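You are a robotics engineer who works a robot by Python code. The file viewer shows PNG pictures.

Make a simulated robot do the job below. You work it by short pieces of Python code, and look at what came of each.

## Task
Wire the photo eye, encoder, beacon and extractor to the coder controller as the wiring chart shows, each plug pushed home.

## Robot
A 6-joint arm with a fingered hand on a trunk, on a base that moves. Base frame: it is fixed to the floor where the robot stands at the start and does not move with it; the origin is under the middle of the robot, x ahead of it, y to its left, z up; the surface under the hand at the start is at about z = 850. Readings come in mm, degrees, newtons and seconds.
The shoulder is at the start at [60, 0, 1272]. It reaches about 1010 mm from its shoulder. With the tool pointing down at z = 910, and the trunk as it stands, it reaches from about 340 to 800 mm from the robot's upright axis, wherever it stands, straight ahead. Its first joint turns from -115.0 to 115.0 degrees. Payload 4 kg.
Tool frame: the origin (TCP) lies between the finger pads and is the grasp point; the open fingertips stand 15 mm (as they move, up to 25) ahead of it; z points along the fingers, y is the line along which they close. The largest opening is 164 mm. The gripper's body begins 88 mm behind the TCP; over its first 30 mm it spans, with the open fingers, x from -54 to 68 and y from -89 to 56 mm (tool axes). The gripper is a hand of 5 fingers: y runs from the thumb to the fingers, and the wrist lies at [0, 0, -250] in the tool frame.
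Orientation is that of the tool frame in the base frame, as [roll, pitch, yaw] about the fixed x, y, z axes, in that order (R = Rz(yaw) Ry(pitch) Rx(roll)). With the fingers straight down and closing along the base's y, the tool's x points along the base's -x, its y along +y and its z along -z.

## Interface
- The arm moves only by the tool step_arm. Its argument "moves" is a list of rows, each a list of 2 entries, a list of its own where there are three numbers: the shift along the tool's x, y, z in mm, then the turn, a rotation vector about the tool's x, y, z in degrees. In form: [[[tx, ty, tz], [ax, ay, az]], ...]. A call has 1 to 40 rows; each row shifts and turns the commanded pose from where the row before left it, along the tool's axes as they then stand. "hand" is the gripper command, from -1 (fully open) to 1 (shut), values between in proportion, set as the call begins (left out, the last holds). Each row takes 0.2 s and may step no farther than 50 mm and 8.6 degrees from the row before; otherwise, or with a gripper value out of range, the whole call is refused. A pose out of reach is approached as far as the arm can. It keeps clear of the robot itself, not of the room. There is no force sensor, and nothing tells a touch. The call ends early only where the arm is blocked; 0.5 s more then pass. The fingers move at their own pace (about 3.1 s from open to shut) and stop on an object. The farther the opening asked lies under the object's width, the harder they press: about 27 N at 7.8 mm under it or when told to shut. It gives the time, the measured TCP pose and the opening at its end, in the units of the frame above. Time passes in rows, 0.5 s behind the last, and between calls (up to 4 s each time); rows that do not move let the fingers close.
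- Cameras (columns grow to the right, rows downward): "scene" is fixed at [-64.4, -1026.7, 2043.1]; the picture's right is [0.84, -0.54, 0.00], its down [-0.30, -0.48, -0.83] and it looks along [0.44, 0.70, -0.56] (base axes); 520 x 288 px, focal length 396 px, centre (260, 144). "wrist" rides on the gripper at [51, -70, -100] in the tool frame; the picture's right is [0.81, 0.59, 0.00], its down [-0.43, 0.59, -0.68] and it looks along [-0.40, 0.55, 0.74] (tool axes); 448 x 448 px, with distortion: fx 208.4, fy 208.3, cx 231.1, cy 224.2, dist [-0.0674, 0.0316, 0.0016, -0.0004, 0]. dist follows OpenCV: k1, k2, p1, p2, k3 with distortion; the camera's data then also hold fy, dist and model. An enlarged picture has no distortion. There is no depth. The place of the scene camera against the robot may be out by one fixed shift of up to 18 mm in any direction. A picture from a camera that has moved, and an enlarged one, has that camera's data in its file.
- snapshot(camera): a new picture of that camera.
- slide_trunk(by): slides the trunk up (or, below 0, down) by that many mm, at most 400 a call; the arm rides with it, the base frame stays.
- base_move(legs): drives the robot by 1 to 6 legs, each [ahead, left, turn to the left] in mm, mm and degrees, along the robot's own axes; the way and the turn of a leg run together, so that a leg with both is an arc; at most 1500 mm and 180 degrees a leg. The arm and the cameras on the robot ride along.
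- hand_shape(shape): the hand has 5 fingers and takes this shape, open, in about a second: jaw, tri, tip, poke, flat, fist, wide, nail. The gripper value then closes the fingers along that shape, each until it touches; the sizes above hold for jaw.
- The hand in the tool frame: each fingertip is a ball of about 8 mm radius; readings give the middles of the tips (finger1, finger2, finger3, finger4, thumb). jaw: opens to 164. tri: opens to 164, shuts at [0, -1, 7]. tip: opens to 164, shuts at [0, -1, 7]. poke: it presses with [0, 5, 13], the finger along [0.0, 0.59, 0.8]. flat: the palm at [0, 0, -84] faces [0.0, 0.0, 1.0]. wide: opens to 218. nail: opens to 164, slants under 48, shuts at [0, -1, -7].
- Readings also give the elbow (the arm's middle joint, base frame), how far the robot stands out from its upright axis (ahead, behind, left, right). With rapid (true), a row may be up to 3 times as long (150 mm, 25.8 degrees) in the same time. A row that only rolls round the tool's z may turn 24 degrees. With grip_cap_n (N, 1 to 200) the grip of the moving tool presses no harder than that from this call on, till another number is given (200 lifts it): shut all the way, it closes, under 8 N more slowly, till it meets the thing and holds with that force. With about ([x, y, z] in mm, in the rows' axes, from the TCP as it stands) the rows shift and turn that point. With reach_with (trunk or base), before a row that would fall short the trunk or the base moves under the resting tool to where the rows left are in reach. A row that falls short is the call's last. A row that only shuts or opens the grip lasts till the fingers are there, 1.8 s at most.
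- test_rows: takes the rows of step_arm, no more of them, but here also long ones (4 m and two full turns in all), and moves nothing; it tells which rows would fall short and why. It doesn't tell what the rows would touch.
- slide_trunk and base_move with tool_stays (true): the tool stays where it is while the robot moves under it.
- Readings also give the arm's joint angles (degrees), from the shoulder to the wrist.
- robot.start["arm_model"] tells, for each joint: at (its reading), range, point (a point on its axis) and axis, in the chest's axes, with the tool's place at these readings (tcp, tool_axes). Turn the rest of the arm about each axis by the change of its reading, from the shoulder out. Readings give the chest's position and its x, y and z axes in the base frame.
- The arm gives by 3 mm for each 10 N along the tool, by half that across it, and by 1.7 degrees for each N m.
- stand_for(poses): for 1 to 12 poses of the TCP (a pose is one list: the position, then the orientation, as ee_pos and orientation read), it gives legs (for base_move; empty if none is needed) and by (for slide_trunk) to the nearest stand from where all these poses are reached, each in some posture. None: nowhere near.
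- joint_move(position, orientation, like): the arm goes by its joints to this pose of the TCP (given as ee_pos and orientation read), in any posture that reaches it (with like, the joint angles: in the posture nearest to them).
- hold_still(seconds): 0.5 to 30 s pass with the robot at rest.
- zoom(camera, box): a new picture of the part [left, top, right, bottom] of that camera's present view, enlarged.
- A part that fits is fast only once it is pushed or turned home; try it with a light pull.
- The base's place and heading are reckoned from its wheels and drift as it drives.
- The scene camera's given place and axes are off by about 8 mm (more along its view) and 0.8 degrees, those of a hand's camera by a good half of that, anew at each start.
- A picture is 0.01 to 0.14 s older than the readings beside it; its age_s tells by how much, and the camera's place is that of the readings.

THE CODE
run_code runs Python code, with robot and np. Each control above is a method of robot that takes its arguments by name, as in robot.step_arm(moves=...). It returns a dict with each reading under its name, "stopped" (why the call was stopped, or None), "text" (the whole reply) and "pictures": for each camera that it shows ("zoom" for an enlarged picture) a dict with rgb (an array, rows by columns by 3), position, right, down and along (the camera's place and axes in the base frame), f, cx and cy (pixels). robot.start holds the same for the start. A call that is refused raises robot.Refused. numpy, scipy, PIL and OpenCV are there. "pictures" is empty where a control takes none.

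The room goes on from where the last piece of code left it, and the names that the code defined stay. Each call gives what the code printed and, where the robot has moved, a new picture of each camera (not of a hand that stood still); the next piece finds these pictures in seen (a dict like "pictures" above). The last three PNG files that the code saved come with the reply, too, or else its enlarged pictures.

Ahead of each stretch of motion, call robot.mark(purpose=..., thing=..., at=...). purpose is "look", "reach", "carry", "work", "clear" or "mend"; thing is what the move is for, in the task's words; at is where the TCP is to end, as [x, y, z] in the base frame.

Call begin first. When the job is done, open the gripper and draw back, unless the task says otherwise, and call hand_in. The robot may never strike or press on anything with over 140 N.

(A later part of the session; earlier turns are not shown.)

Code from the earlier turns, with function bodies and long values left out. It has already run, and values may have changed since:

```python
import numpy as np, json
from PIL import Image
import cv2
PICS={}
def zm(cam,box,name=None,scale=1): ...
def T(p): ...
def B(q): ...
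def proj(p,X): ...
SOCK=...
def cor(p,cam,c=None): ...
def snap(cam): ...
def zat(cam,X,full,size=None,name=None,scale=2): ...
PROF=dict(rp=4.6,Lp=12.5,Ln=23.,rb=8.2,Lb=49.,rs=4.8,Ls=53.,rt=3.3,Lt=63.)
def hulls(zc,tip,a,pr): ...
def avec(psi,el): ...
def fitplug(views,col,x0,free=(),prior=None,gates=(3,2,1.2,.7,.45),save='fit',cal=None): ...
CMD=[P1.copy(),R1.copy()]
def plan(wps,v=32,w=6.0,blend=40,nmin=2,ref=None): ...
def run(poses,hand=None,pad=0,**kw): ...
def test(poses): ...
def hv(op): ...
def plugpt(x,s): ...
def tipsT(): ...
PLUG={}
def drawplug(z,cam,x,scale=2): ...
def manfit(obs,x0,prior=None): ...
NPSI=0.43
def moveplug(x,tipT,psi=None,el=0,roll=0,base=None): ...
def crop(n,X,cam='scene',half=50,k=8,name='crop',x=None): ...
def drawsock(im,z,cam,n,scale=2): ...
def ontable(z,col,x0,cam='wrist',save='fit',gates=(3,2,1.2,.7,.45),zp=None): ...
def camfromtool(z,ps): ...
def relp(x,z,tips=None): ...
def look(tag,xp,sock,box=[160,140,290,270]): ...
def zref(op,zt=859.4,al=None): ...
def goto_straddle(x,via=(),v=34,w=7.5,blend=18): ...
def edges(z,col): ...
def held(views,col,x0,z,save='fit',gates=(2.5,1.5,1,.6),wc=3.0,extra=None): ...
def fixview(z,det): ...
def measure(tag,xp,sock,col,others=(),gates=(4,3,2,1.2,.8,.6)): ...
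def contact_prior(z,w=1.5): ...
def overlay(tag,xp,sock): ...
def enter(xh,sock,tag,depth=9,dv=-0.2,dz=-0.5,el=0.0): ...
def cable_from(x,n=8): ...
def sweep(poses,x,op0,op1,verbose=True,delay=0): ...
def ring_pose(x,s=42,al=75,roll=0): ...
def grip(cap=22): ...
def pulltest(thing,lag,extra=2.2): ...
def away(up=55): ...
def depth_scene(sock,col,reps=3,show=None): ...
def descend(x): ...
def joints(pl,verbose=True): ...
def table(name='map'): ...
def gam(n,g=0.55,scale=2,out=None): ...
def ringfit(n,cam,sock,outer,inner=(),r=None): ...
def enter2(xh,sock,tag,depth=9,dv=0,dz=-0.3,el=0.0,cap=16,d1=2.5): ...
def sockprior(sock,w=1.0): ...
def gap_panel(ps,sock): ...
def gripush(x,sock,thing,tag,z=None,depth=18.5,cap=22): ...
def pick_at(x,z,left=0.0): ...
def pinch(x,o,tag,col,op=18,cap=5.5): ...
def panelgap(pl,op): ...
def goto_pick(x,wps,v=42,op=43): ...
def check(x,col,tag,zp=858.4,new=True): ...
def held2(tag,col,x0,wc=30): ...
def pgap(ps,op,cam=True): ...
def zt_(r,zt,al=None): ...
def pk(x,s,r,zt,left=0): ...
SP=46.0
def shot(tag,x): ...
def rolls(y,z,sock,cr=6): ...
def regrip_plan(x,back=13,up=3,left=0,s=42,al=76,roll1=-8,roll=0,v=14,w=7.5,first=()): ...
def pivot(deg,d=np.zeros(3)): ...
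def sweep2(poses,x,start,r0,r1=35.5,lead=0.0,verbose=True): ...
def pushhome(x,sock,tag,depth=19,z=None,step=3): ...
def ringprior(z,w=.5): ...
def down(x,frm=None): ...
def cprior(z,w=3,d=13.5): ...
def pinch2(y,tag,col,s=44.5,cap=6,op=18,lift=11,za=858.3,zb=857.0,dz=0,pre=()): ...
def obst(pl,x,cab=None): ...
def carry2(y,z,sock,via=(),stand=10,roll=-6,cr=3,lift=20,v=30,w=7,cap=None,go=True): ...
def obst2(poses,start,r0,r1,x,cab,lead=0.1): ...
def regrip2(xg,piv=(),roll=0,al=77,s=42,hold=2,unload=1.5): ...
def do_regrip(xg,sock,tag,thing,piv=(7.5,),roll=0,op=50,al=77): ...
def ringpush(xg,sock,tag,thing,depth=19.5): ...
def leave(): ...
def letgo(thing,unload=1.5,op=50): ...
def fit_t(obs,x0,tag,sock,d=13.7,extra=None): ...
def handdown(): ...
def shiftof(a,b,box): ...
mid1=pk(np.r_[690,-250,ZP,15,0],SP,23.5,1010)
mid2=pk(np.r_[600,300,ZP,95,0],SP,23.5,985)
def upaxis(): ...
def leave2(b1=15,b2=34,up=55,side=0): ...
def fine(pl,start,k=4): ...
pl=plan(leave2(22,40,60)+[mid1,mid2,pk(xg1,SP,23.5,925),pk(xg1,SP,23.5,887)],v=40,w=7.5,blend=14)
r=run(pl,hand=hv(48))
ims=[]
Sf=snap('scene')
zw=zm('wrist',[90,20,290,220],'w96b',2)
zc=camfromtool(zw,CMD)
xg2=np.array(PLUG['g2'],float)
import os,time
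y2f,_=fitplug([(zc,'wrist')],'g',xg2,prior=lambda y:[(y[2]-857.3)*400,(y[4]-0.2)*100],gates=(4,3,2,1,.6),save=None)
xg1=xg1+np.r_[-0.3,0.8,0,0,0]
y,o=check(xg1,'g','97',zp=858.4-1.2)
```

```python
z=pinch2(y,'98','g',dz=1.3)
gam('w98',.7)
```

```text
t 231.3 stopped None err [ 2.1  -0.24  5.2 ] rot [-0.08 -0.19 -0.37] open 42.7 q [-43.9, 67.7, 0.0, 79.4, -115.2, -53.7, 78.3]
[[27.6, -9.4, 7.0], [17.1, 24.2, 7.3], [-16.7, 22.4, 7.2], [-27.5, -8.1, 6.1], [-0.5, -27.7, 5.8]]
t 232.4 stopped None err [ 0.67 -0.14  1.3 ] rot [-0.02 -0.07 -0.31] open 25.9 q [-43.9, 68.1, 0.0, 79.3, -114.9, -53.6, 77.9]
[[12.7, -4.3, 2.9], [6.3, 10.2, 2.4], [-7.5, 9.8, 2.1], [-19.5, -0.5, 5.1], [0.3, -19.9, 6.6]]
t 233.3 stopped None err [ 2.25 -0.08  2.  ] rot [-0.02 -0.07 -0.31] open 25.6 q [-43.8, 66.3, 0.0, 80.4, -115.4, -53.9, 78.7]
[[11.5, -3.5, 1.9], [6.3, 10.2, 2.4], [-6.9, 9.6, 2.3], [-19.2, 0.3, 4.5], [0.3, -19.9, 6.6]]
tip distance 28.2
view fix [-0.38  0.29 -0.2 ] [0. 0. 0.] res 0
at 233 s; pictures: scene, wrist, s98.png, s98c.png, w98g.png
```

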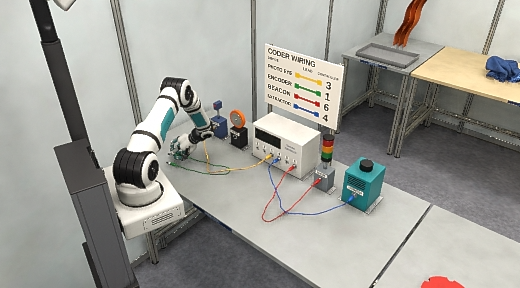

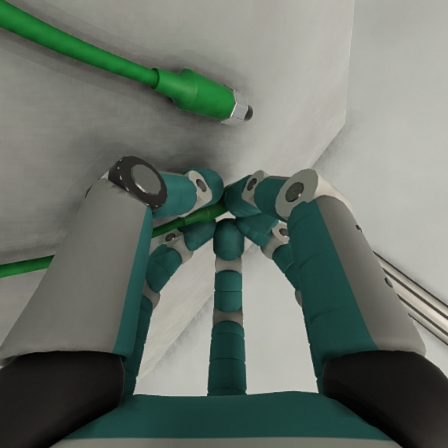

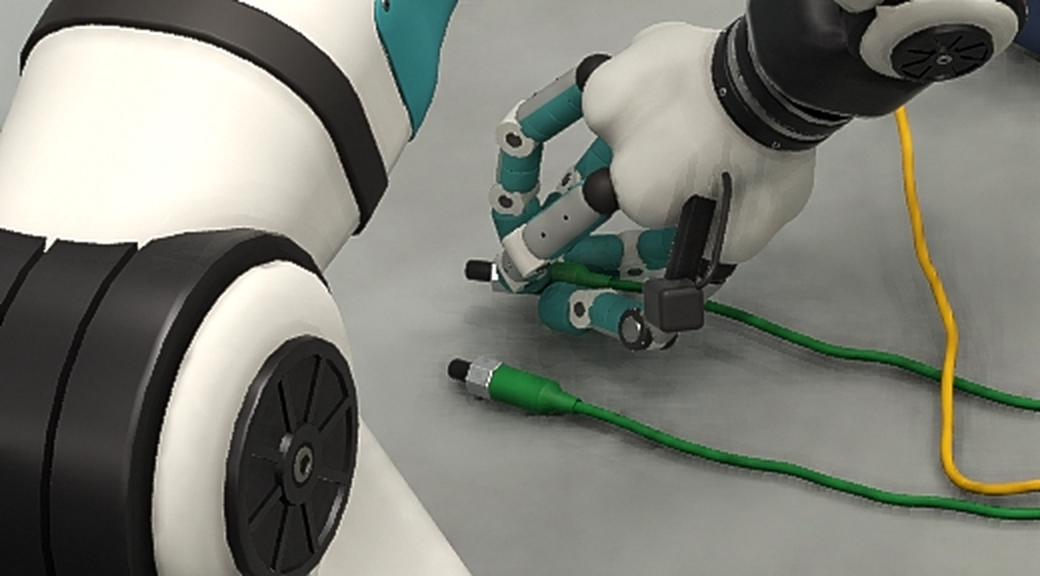

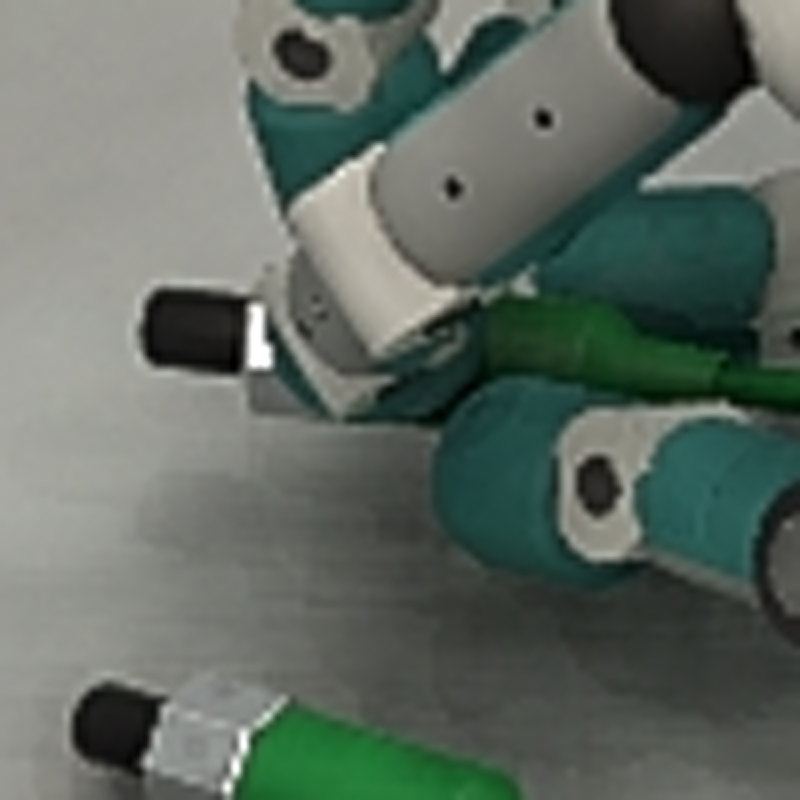

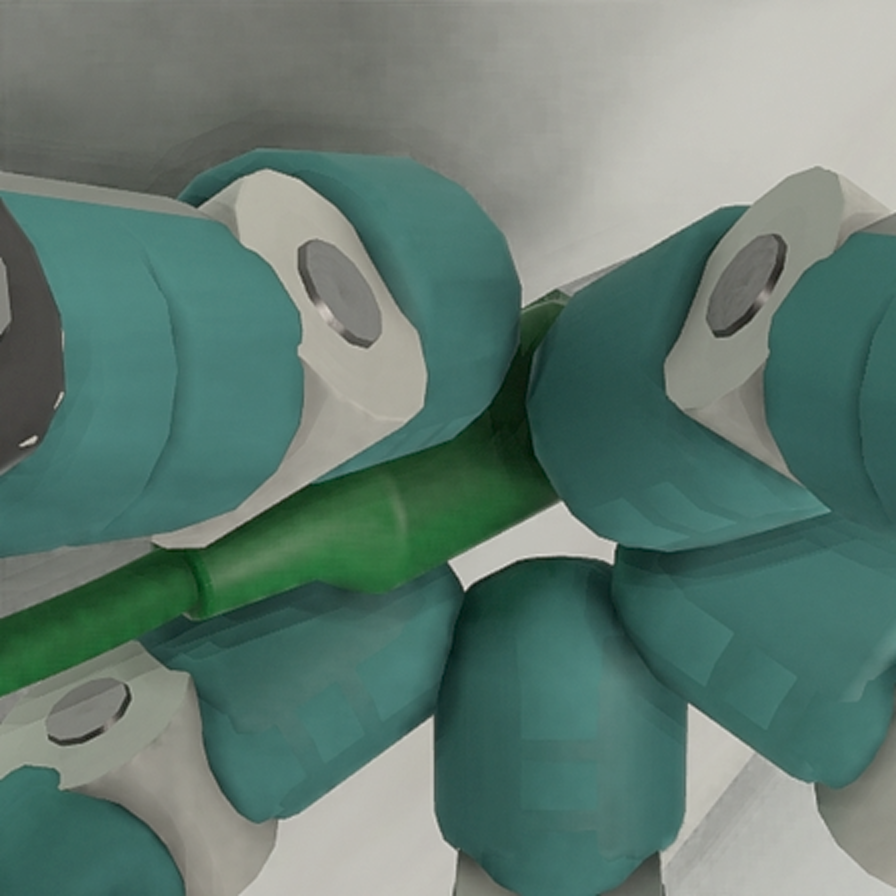

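```python
print(PROF, hulls(cor(PICS['w98f'],'wrist'),B(y[:3]),avec(y[3],y[4]),PROF).keys())
obs=[('w98f','wrist',{'rear':[(192,556),(201,582),(207,606)],'tail':[(240,606),(300,587)],'body':[(350,589),(385,593),(450,556),(520,515),(548,498),(532,303)]}),
     ('s98c','scene',{'pin':[(139,325),(160,290),(200,291),(238,295),(160,367),(200,369),(238,372)],'tail':[(665,346),(705,355)],'body':[(520,297),(580,300)],'rear':[(723,362),(719,383)]})]
y2=manfit(obs,y+[0,0,11,0,0],prior=cprior(PICS['w98f'],1,14.1));relp(y2,PICS['w98f'])
a=drawplug(PICS['w98f'],'wrist',y2)[:800];b=drawplug(PICS['s98c'],'scene',y2,2);bb=np.zeros((800,800,3),np.uint8);bb[:b.shape[0],:b.shape[1]]=b
Image.fromarray(np.hstack([a,bb])).save('ov.png')
rolls(y2,PICS['w98f'],'enc',cr=3)
```

```text
{'rp': 4.3, 'Lp': 13.0, 'Ln': 23.8, 'rb': 7.55, 'Lb': 48.7, 'rs': 4.45, 'Ls': 53.0, 'rt': 3.38, 'Lt': 62.6} dict_keys(['pin', 'nut', 'body', 'tail'])
plug [566.87 463.88 869.6  116.44  -3.04] rms 2.76 sd [1.67 2.11 1.83 1.49 1.14]
f1(39.0,14.7,16.8) f2(33.8,2.3,22.6) f3(39.4,-7.9,16.3) f4(47.4,-12.1,3.6) th(48.2,15.5,-1.4)
0 [-47.  57.  91.  67. -25.  -5.] 0.0 [ 2. -2. -6. -6. -4.] 31.4
-10 [-50.  60.  87.  82. -32. -24.] 0.0 [ 6.  3. -0. -1. -2.] 31.5
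-16 [-52.  61.  84.  87. -36. -33.] 0.0 [ 9.  6.  3.  0. -1.] 31.5
-22 [-53.  63.  81.  91. -41. -40.] 0.0 [12.  9.  5.  2.  0.] 31.5
-28 [-54.  66.  78.  94. -46. -47.] 0.0 [15. 11.  7.  3.  1.] 31.5
-34 [-55.  69.  74.  96. -51. -53.] 0.0 [16. 12.  8.  4.  2.] 31.6
at 233 s; pictures: ov.png
```

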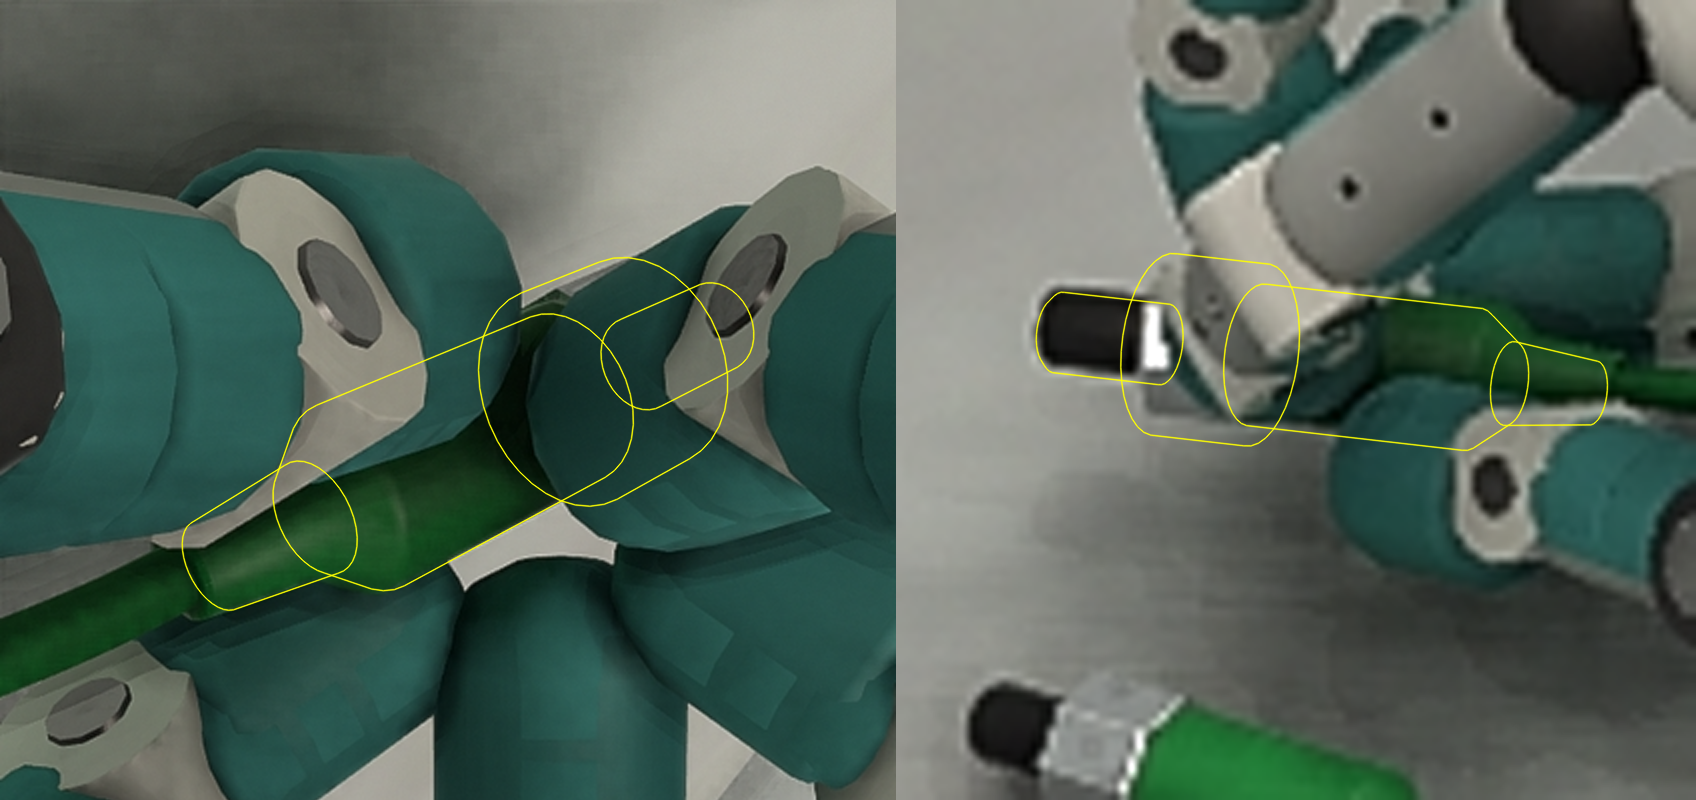

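```python
zw=zm('wrist',[130,30,290,190],'w98b',2);zwf=dict(zw)
for k in('position','right','down','along'): zwf[k]=PICS['w98f'][k] if k=='position' else zw[k]
g2w,_=fitplug([(zwf,'wrist')],'g',y2f,prior=lambda y:[(y[2]-858.4)*400,(y[4]-0.2)*100],gates=(4,3,2,1,.6),save=None)
g2s=ontable(PICS['s98'],'g',xg2,cam='scene',gates=(4,3,2,1.2,.8),save=None)
zc_=cor(PICS['s98c'],'scene');d=proj(zc_,plugpt(g2s,30))[0]-proj(zc_,plugpt(g2w,30))[0];print(g2w,g2s,d)
q=dict(PICS['s98c']);q['cx']+=d[0];q['cy']+=d[1];PICS['s98d']=q
obs2=[obs[0],('s98d','scene',obs[1][2])]
for ob in([obs[0]],obs2):
    y2=manfit(ob,y+[0,0,11,0,0]+np.r_[-3*T(avec(y[3],0)),0,0],prior=cprior(PICS['w98f'],1,14.1));relp(y2,PICS['w98f'])
a=drawplug(PICS['w98f'],'wrist',y2)[:800];b=drawplug(PICS['s98d'],'scene',y2,2);bb=np.zeros((800,800,3),np.uint8);bb[:b.shape[0],:b.shape[1]]=b
Image.fromarray(np.hstack([a,bb])).save('ov.png')
```

```text
plug [527.39 427.33 856.94 105.59   0.19] {} n [(775, 43)] med 0.61
plug [527.99 426.79 858.39 105.71  -0.11] {} n [(133, 33)] med 0.46
[527.39 427.33 856.94 105.59   0.19] [527.99 426.79 858.39 105.71  -0.11] [ 3.13 -6.65]
plug [562.75 458.63 872.56 122.39   0.17] rms 0.91 sd [0.96 0.72 0.84 1.45 1.07]
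f1(34.0,12.3,16.0) f2(29.8,-0.7,21.5) f3(36.8,-10.1,15.6) f4(45.9,-13.5,3.3) th(44.1,14.2,-1.7)
plug [562.11 458.45 873.42 123.15   1.17] rms 0.96 sd [0.75 0.75 0.74 0.93 0.62]
f1(33.8,12.1,15.7) f2(29.7,-0.9,21.1) f3(36.9,-10.3,15.3) f4(46.2,-13.5,3.3) th(44.1,14.1,-1.8)
at 233 s; pictures: w98b.png, ov.png
```

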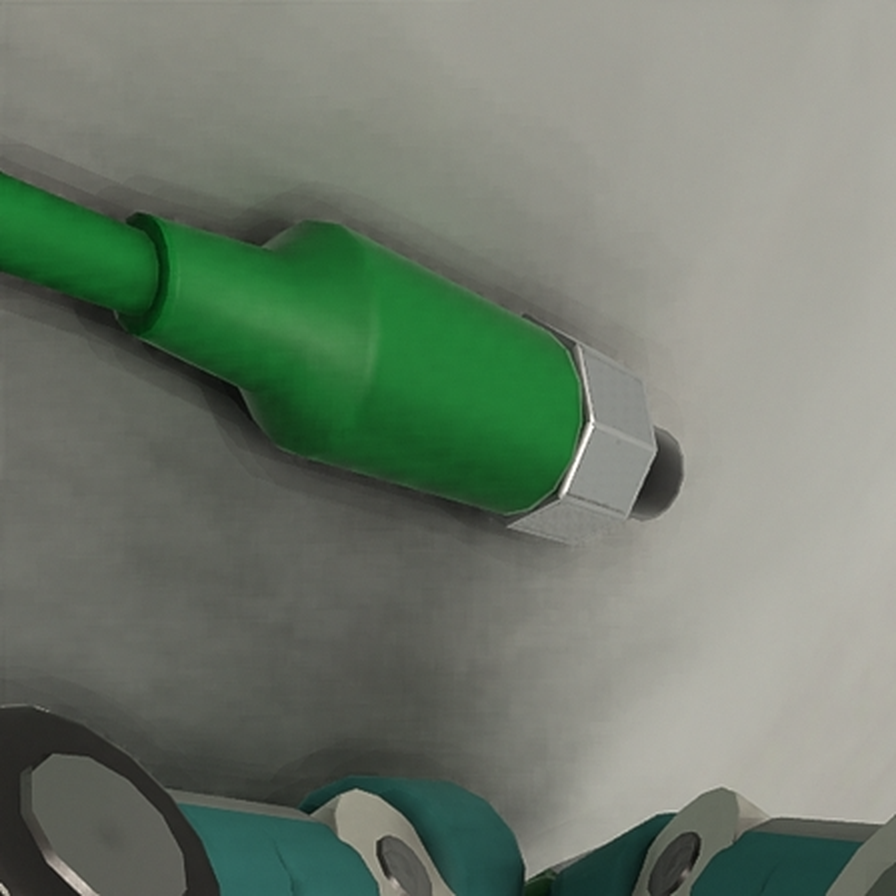

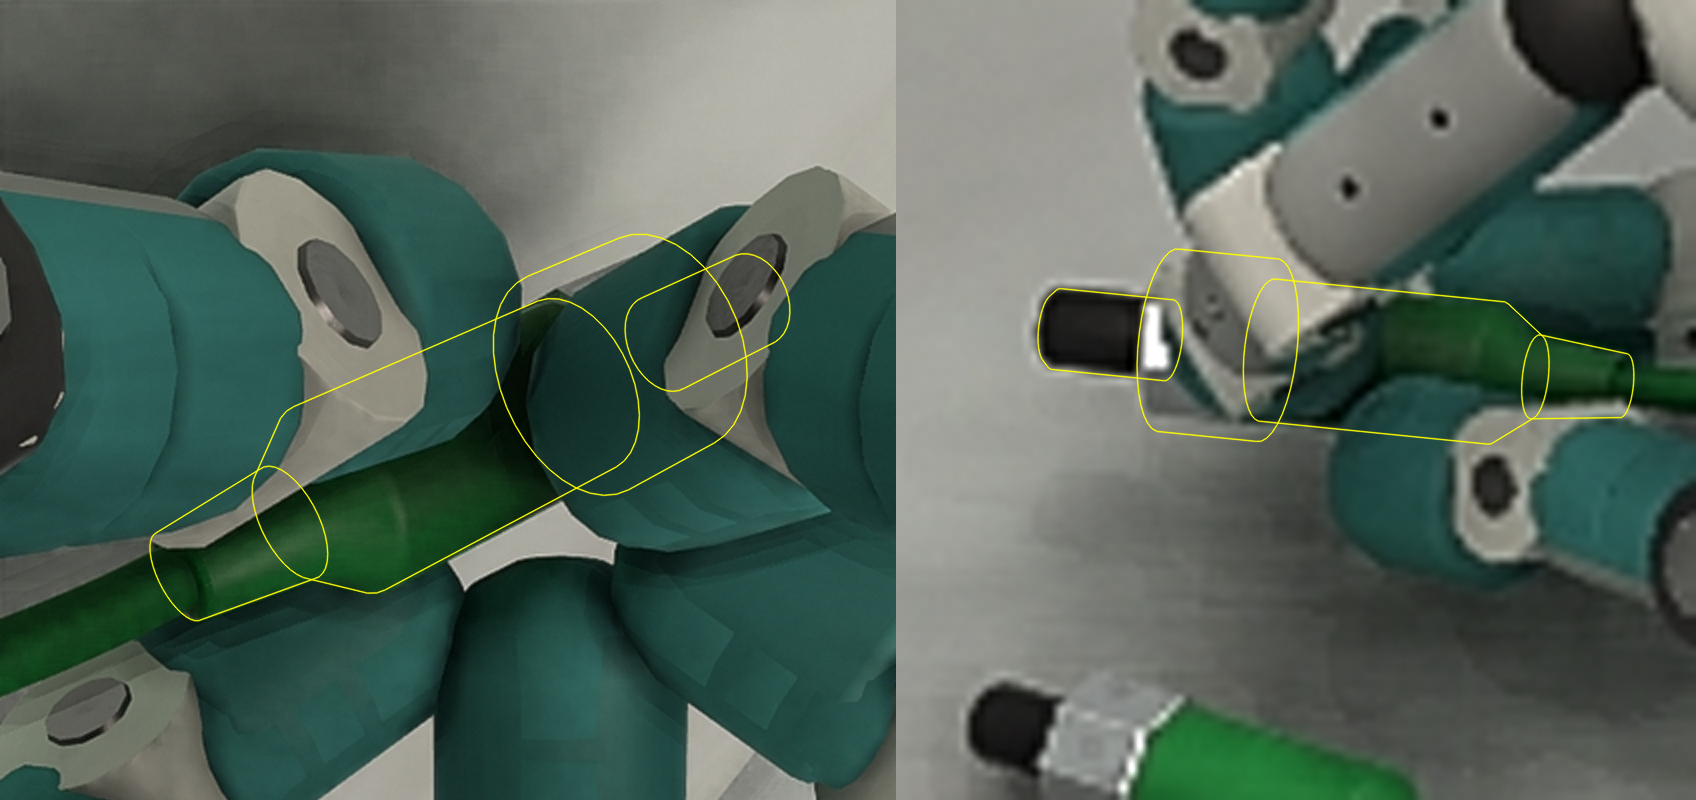

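```python
y2=manfit([obs[0]],y2,prior=cprior(PICS['w98f'],1,14.1))
via=[((632,443,925),95,0,0),((728,415,938),60,0,-6),((800,334,932),24,0,-16)]
pl=carry2(y2,PICS['w98f'],'enc',via=via,roll=-20,stand=10,cr=3,v=30,go=False)
o=joints(pl);print(np.abs(np.diff(o,axis=0)).max(0).round(1))
xpe=np.r_[T(SOCK['pe'])+[13,0,0],NPSI,0]
cabY=[plugpt(xpe,62)]+[B(np.array(p,float)) for p in((780,410,912),(755,390,890),(725,350,868),(690,305,858),(650,265,857))]
print(obst(pl,xpe,cabY));print([round(pgap(p,22)) for p in pl]);test(pl)
```

```text
plug [562.54 458.56 872.73 122.67   0.38] rms 0.91 sd [1.04 0.8  0.86 1.46 0.97]
21 rows
[[ -44  -44  -43  -43  -43  -43  -44  -44  -45  -46  -48  -49  -50  -51  -52  -53  -54  -54  -53  -53  -53]
 [  66   64   61   58   56   54   53   52   51   51   51   51   51   52   53   55   57   60   62   65   66]
 [  81   83   87   90   93   96   98   99  100  101  101  101  100   99   97   94   91   86   81   77   75]
 [-116 -114 -110 -106 -101  -95  -87  -77  -66  -51  -33  -11   12   34   51   65   76   86   94   99  102]
 [ -54  -53  -49  -45  -40  -36  -32  -28  -24  -21  -18  -17  -17  -19  -22  -26  -30  -34  -39  -42  -44]
 [  79   80   81   81   82   82   79   75   69   61   49   32   13   -3  -15  -24  -31  -37  -41  -44  -45]
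 [   0    0    0    0    0    0    0    0    0    0    0    0    0    0    0    0    0    0    0    0    0]]
[ 1.2  2.8  5.2 23.7  4.6 18.5  0. ]
[[149. 153. 145. 136. 129. 125. 119. 111. 102.  94.  86.  81.  75.  73.  73.  71.  69.  68.  65.  67.  65.]
 [ 79.  80.  75.  73.  73.  74.  73.  68.  64.  58.  53.  50.  47.  44.  45.  45.  48.  49.  49.  48.  42.]]
[152, 155, 163, 172, 168, 157, 147, 137, 128, 120, 112, 106, 99, 92, 84, 73, 61, 47, 34, 25, 21]
every row is in reach
fingertips at the last pose, as now bent (base frame): [[699.0, 497.0, 931.0], [707.0, 489.0, 940.0], [703.0, 476.0, 939.0], [696.0, 467.0, 928.0], [690.0, 490.0, 915.0]]
at 233 s; pictures: scene, wrist
```

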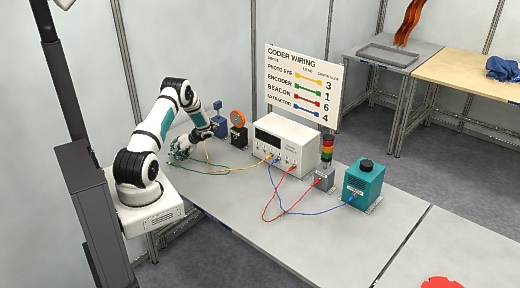

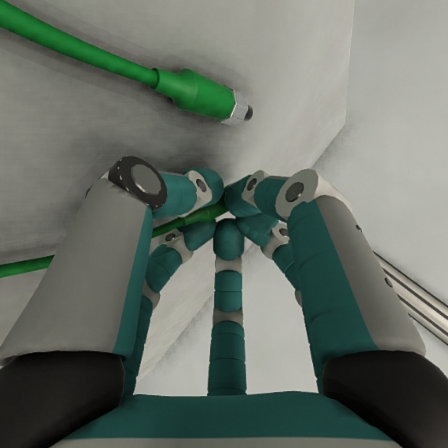

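```python
robot.mark(purpose='carry',thing='green plug to the encoder',at=pl[-1][0].tolist())
xp=carry2(y2,PICS['w98f'],'enc',via=via,roll=-20,stand=10,cr=3,v=28,w=6,go=True)
look('99',xp,'enc');gam('w99',.7);overlay('99',xp,'enc')
```

```text
24 rows
t 238.5 stopped None err [ 0.71  1.12 -0.18] rot [0.04 0.08 0.11] open 25.5 q [-52.9, 65.2, 0.0, 75.4, 101.6, -44.0, -45.1]
[[11.5, -3.5, 1.9], [6.3, 10.2, 2.4], [-6.9, 9.6, 2.3], [-19.2, 0.3, 4.5], [0.3, -19.9, 6.6]]
at 238 s; pictures: scene, wrist, s99c.png, w99g.png, ov.png
```

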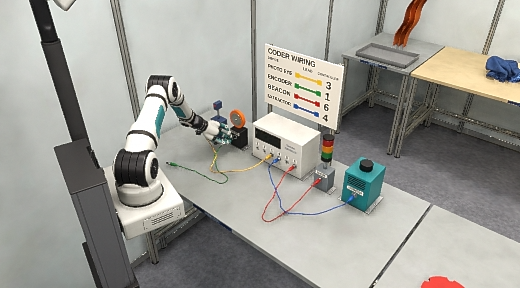

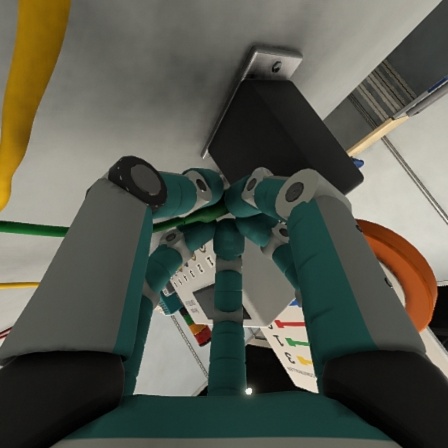

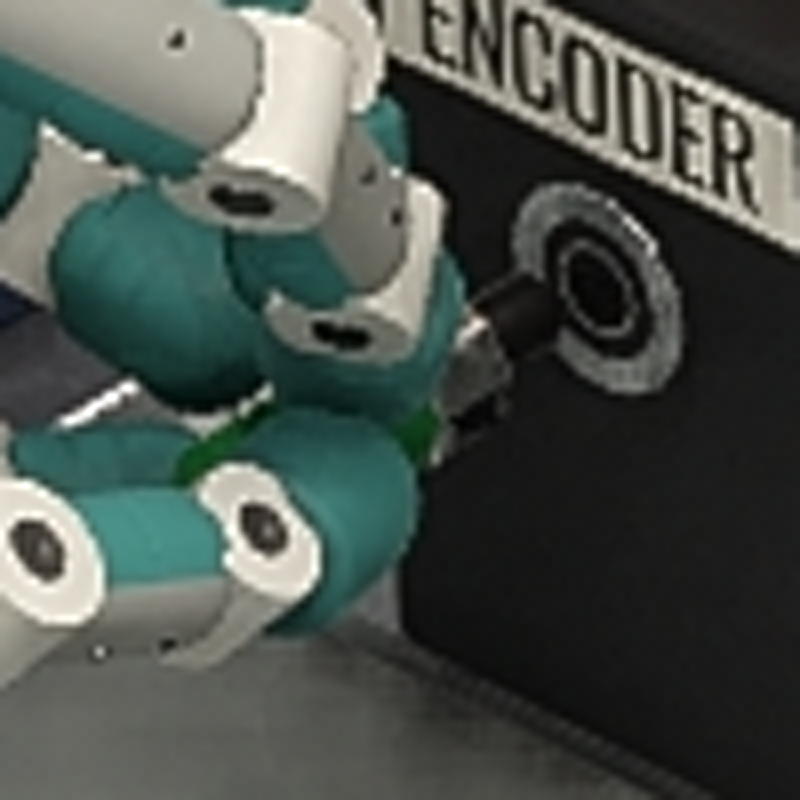

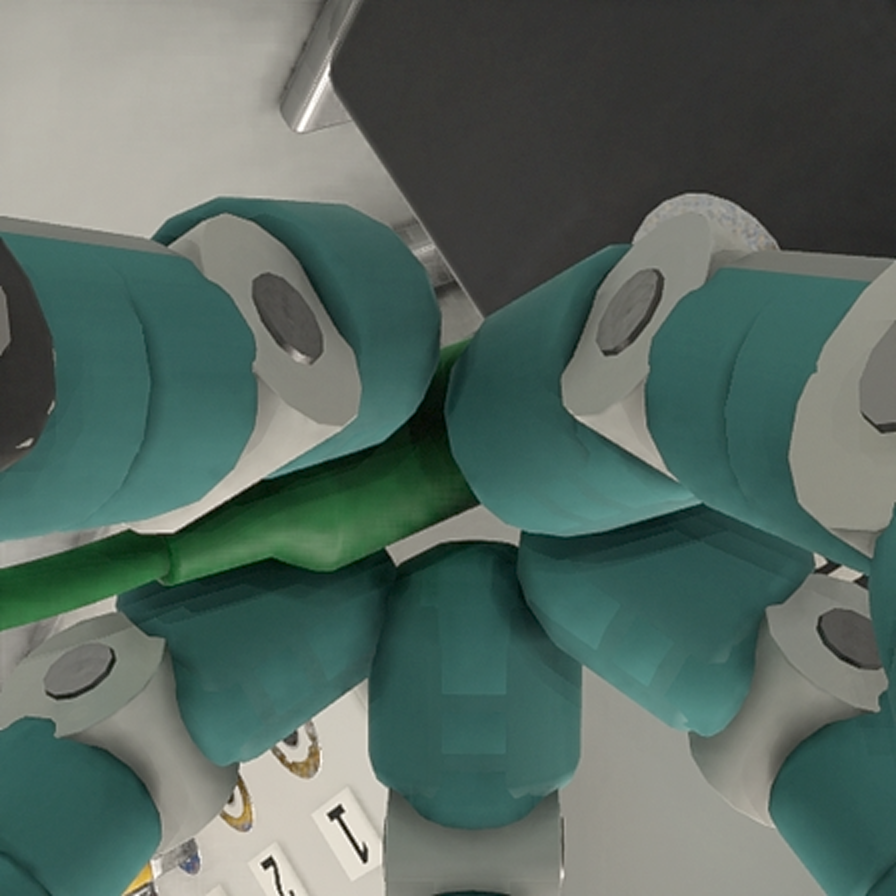

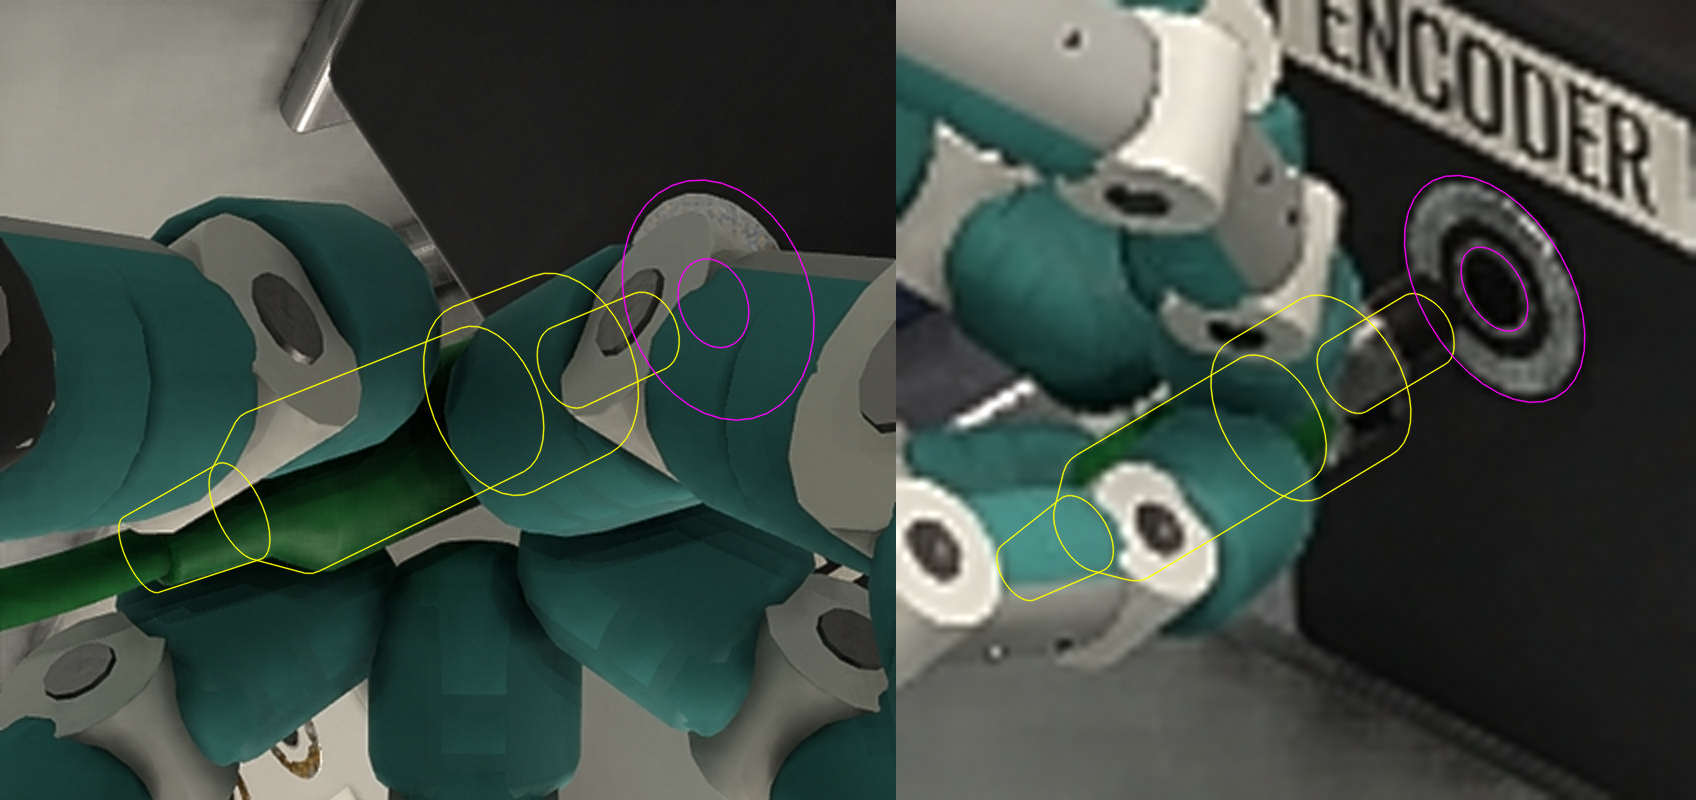

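```python
crop('s99',plugpt(xp,6),half=25,k=16,name='s99d');gam('s99d',.45)
Image.fromarray(cv2.resize(PICS['s99']['rgb'],None,fx=2,fy=2,interpolation=cv2.INTER_CUBIC)).save('s99.png')
uv=ringfit('w99','wrist','enc',[(634,242),(645,218),(668,199),(697,193),(725,199),(752,215),(770,236),(778,249)],r=(12.5,8.45))
PICS['w99f']=fixview(PICS['w99'],{'enc':(PICS['w99'],uv)})
print(T(cor(PICS['w99f'],'wrist')['position']))
table()
```

```text
w99 ring off [-0.77 -0.07] r [12.45  8.5 ] rms 0.13
view fix [-0.09  0.54  0.1 ] [0.02 0.01 0.06] res 0.16193186129489873
[736.05 370.27 950.15]
at 238 s; pictures: s99dg.png, s99.png, map.png
```

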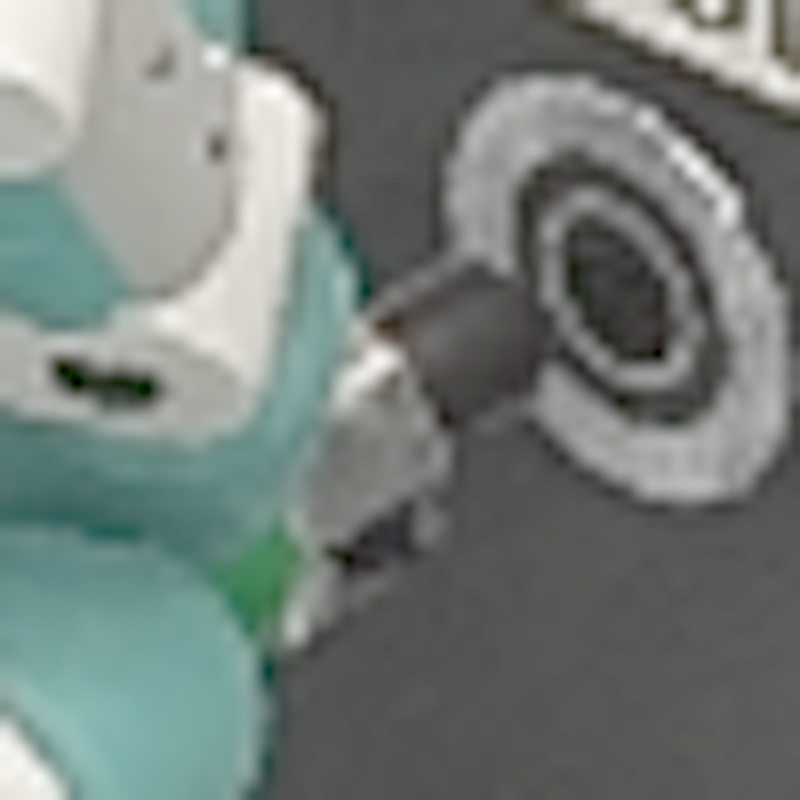

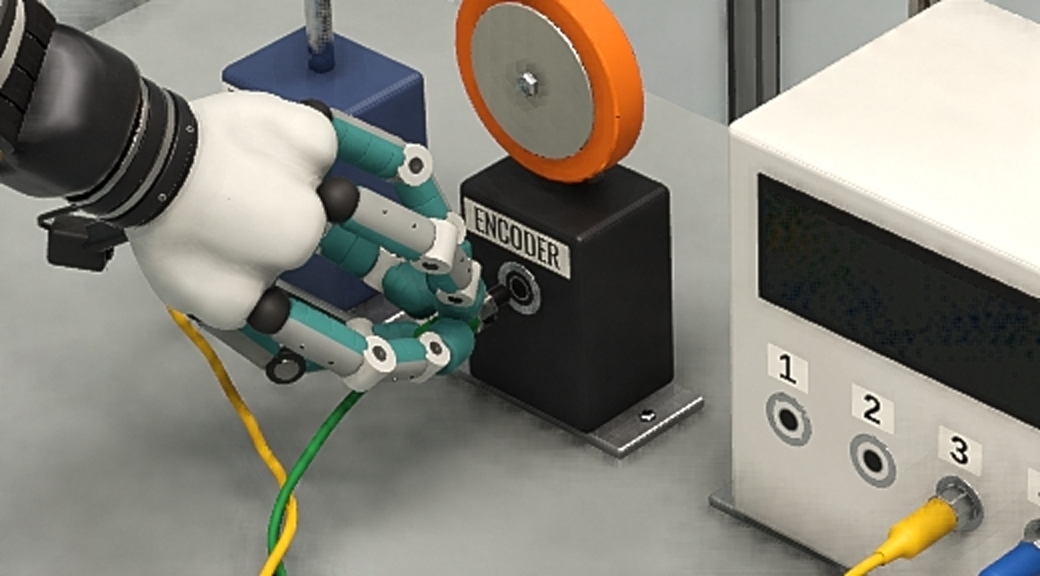

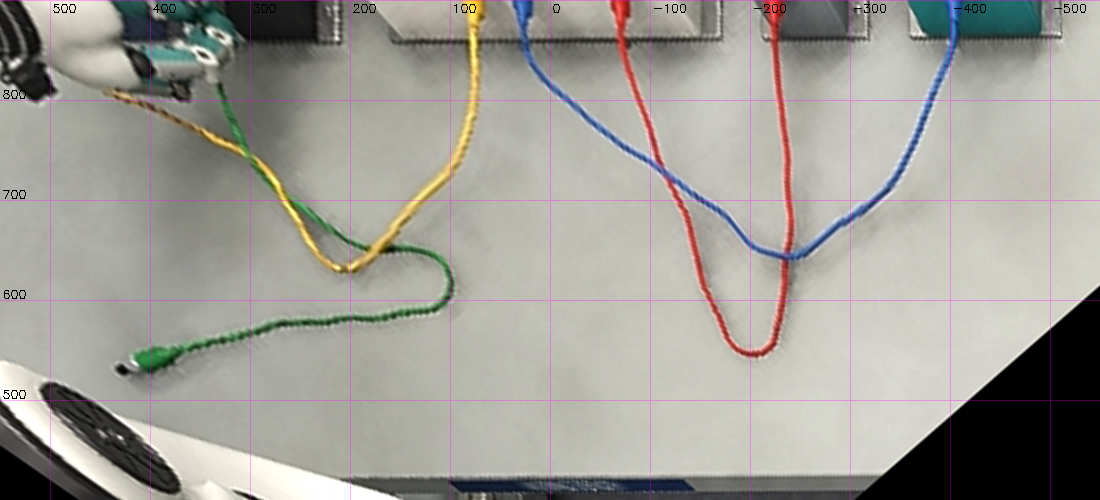

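```python
obs=[('w99f','wrist',{'rear':[(168,546),(173,565),(171,582)],'tail':[(200,577),(240,566),(262,560)],'body':[(300,569),(330,572),(400,540),(440,523),(476,507),(446,348),(466,339)]}),
     ('s99d','scene',{'pin':[(385,295),(420,269),(470,255),(500,267),(530,298),(548,335),(548,370),(520,413),(472,437)]})]
xh=fit_t(obs,xp,'99','enc',d=14.0)
overlay('99',xh,'enc')
Image.fromarray(drawsock(drawplug(PICS['s99d'],'scene',xh,2),PICS['s99d'],'scene','enc')).save('ov2.png')
xs=manfit(obs,xp,prior=cprior(PICS['w99f'],0.01,14.0));print((xs-np.r_[T(SOCK['enc']),0,0]).round(2));relp(xs,PICS['w99f'])
```

```text
t 0.0 rms 0.47 offset [-8.87  0.33  2.27  0.36  2.21]
f1(33.1,15.8,9.0) f2(28.4,5.5,18.2) f3(35.9,-5.3,16.6) f4(46.1,-12.3,7.1) th(44.7,11.9,-7.3)
plug [844.94 264.73 922.46   0.25   2.19] rms 0.38 sd [0.33 0.35 0.17 0.89 0.24]
[-8.92  0.31  2.27  0.25  2.19]
f1(33.1,15.8,9.0) f2(28.3,5.4,18.2) f3(35.9,-5.3,16.6) f4(46.0,-12.4,7.0) th(44.7,11.8,-7.3)
at 238 s; pictures: ov.png, ov2.png
```

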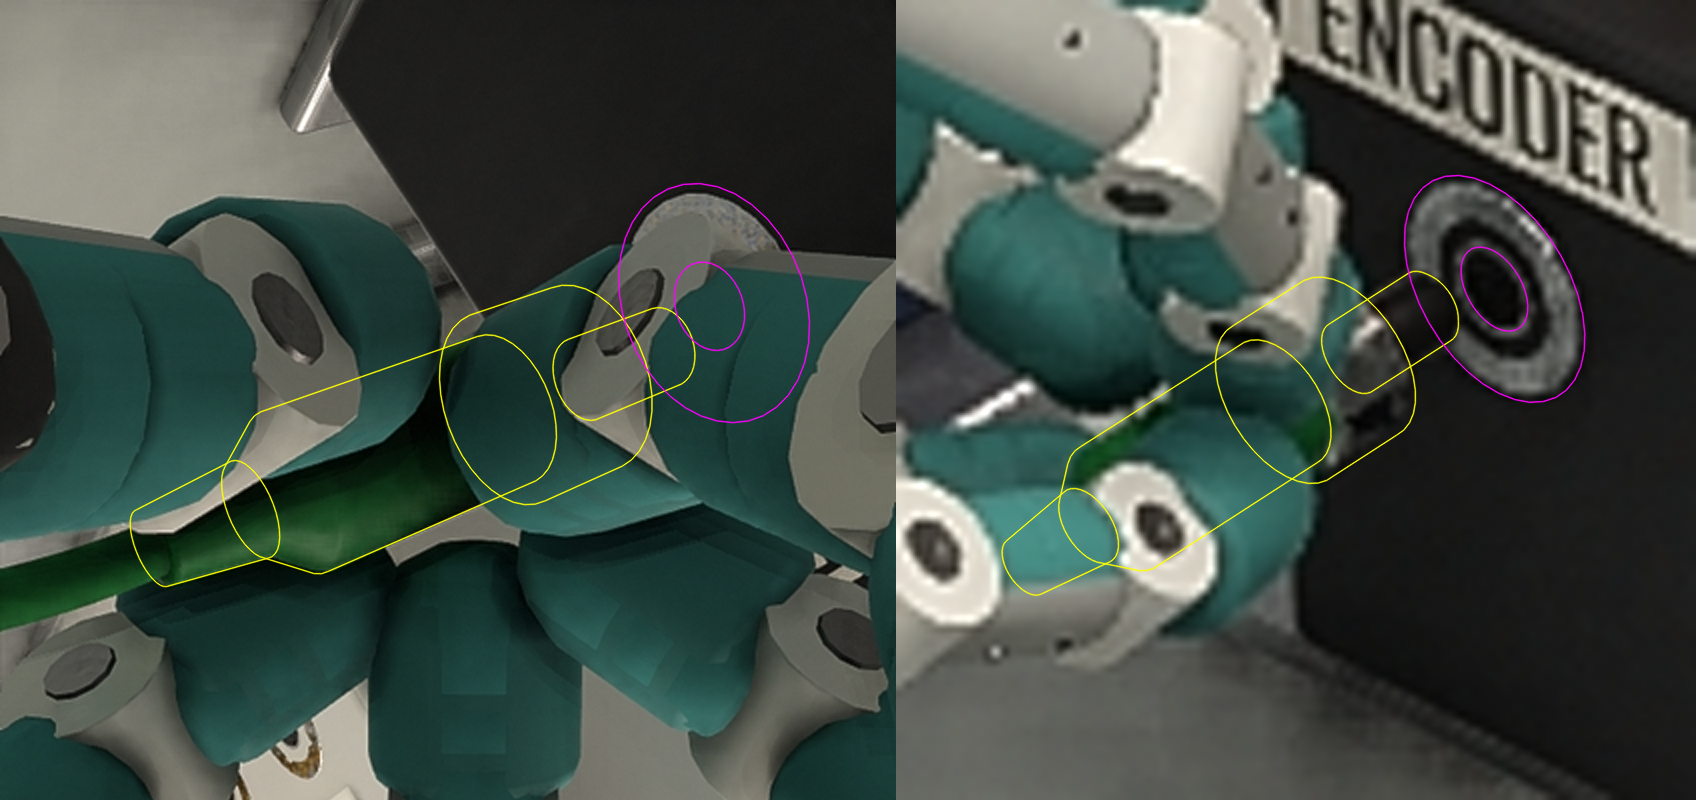

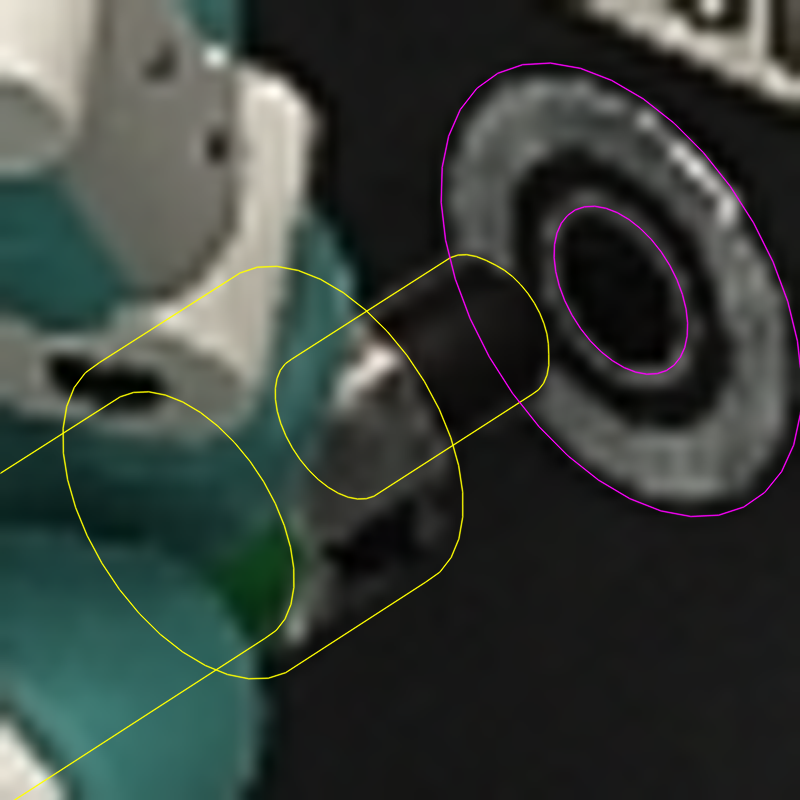

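```python
sk=T(SOCK['enc']);XH=xh.copy()
pl=[moveplug(XH,sk+[d,0,dz_],el=e_) for d,dz_,e_ in((-6,0.8,1),(-3.5,0,0),(-1.2,-0.1,0),(1.4,-0.1,0),(4,-0.1,0))]
print(gap_panel(pl[-1],'enc'))
robot.mark(purpose='work',thing='green plug into the encoder socket',at=pl[-1][0].tolist())
r=run(pl);print(r['fingertips'])
xp=np.r_[sk+[4,0,0],NPSI,0];look('100',xp,'enc')
PICS['w100f']=fixview(PICS['w100'],{});q=PICS['w100f'];q['position']=q['position']+(PICS['w99f']['position']-fixview(PICS['w99'],{})['position'])
gam('w100',.7);overlay('100',xp,'enc')
crop('s100',plugpt(xp,12),half=25,k=16,name='s100d');gam('s100d',.45)
Image.fromarray(drawsock(drawplug(dict(PICS['s100d'],rgb=(255*(PICS['s100d']['rgb']/255.)**.5).astype(np.uint8)),'scene',xp,2),PICS['s100d'],'scene','enc')).save('ov2.png')
```

```text
[17.6  8.1 20.5 34.7 32.3]
t 239.8 stopped None err [-0.05 -1.56  0.56] rot [ 0.24  0.06 -0.06] open 25.5 q [-51.7, 66.4, 0.0, 71.7, 106.5, -43.3, -51.6]
[[11.5, -3.5, 1.9], [6.3, 10.2, 2.4], [-6.9, 9.6, 2.3], [-17.6, 0.2, 4.4], [0.3, -19.9, 6.6]]
view fix [ 0.12  0.1  -0.27] [0. 0. 0.] res 0
view fix [3.94 0.11 0.8 ] [0. 0. 0.] res 0
at 240 s; pictures: scene, wrist, s100d.png, s100dg.png, ov2.png
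```

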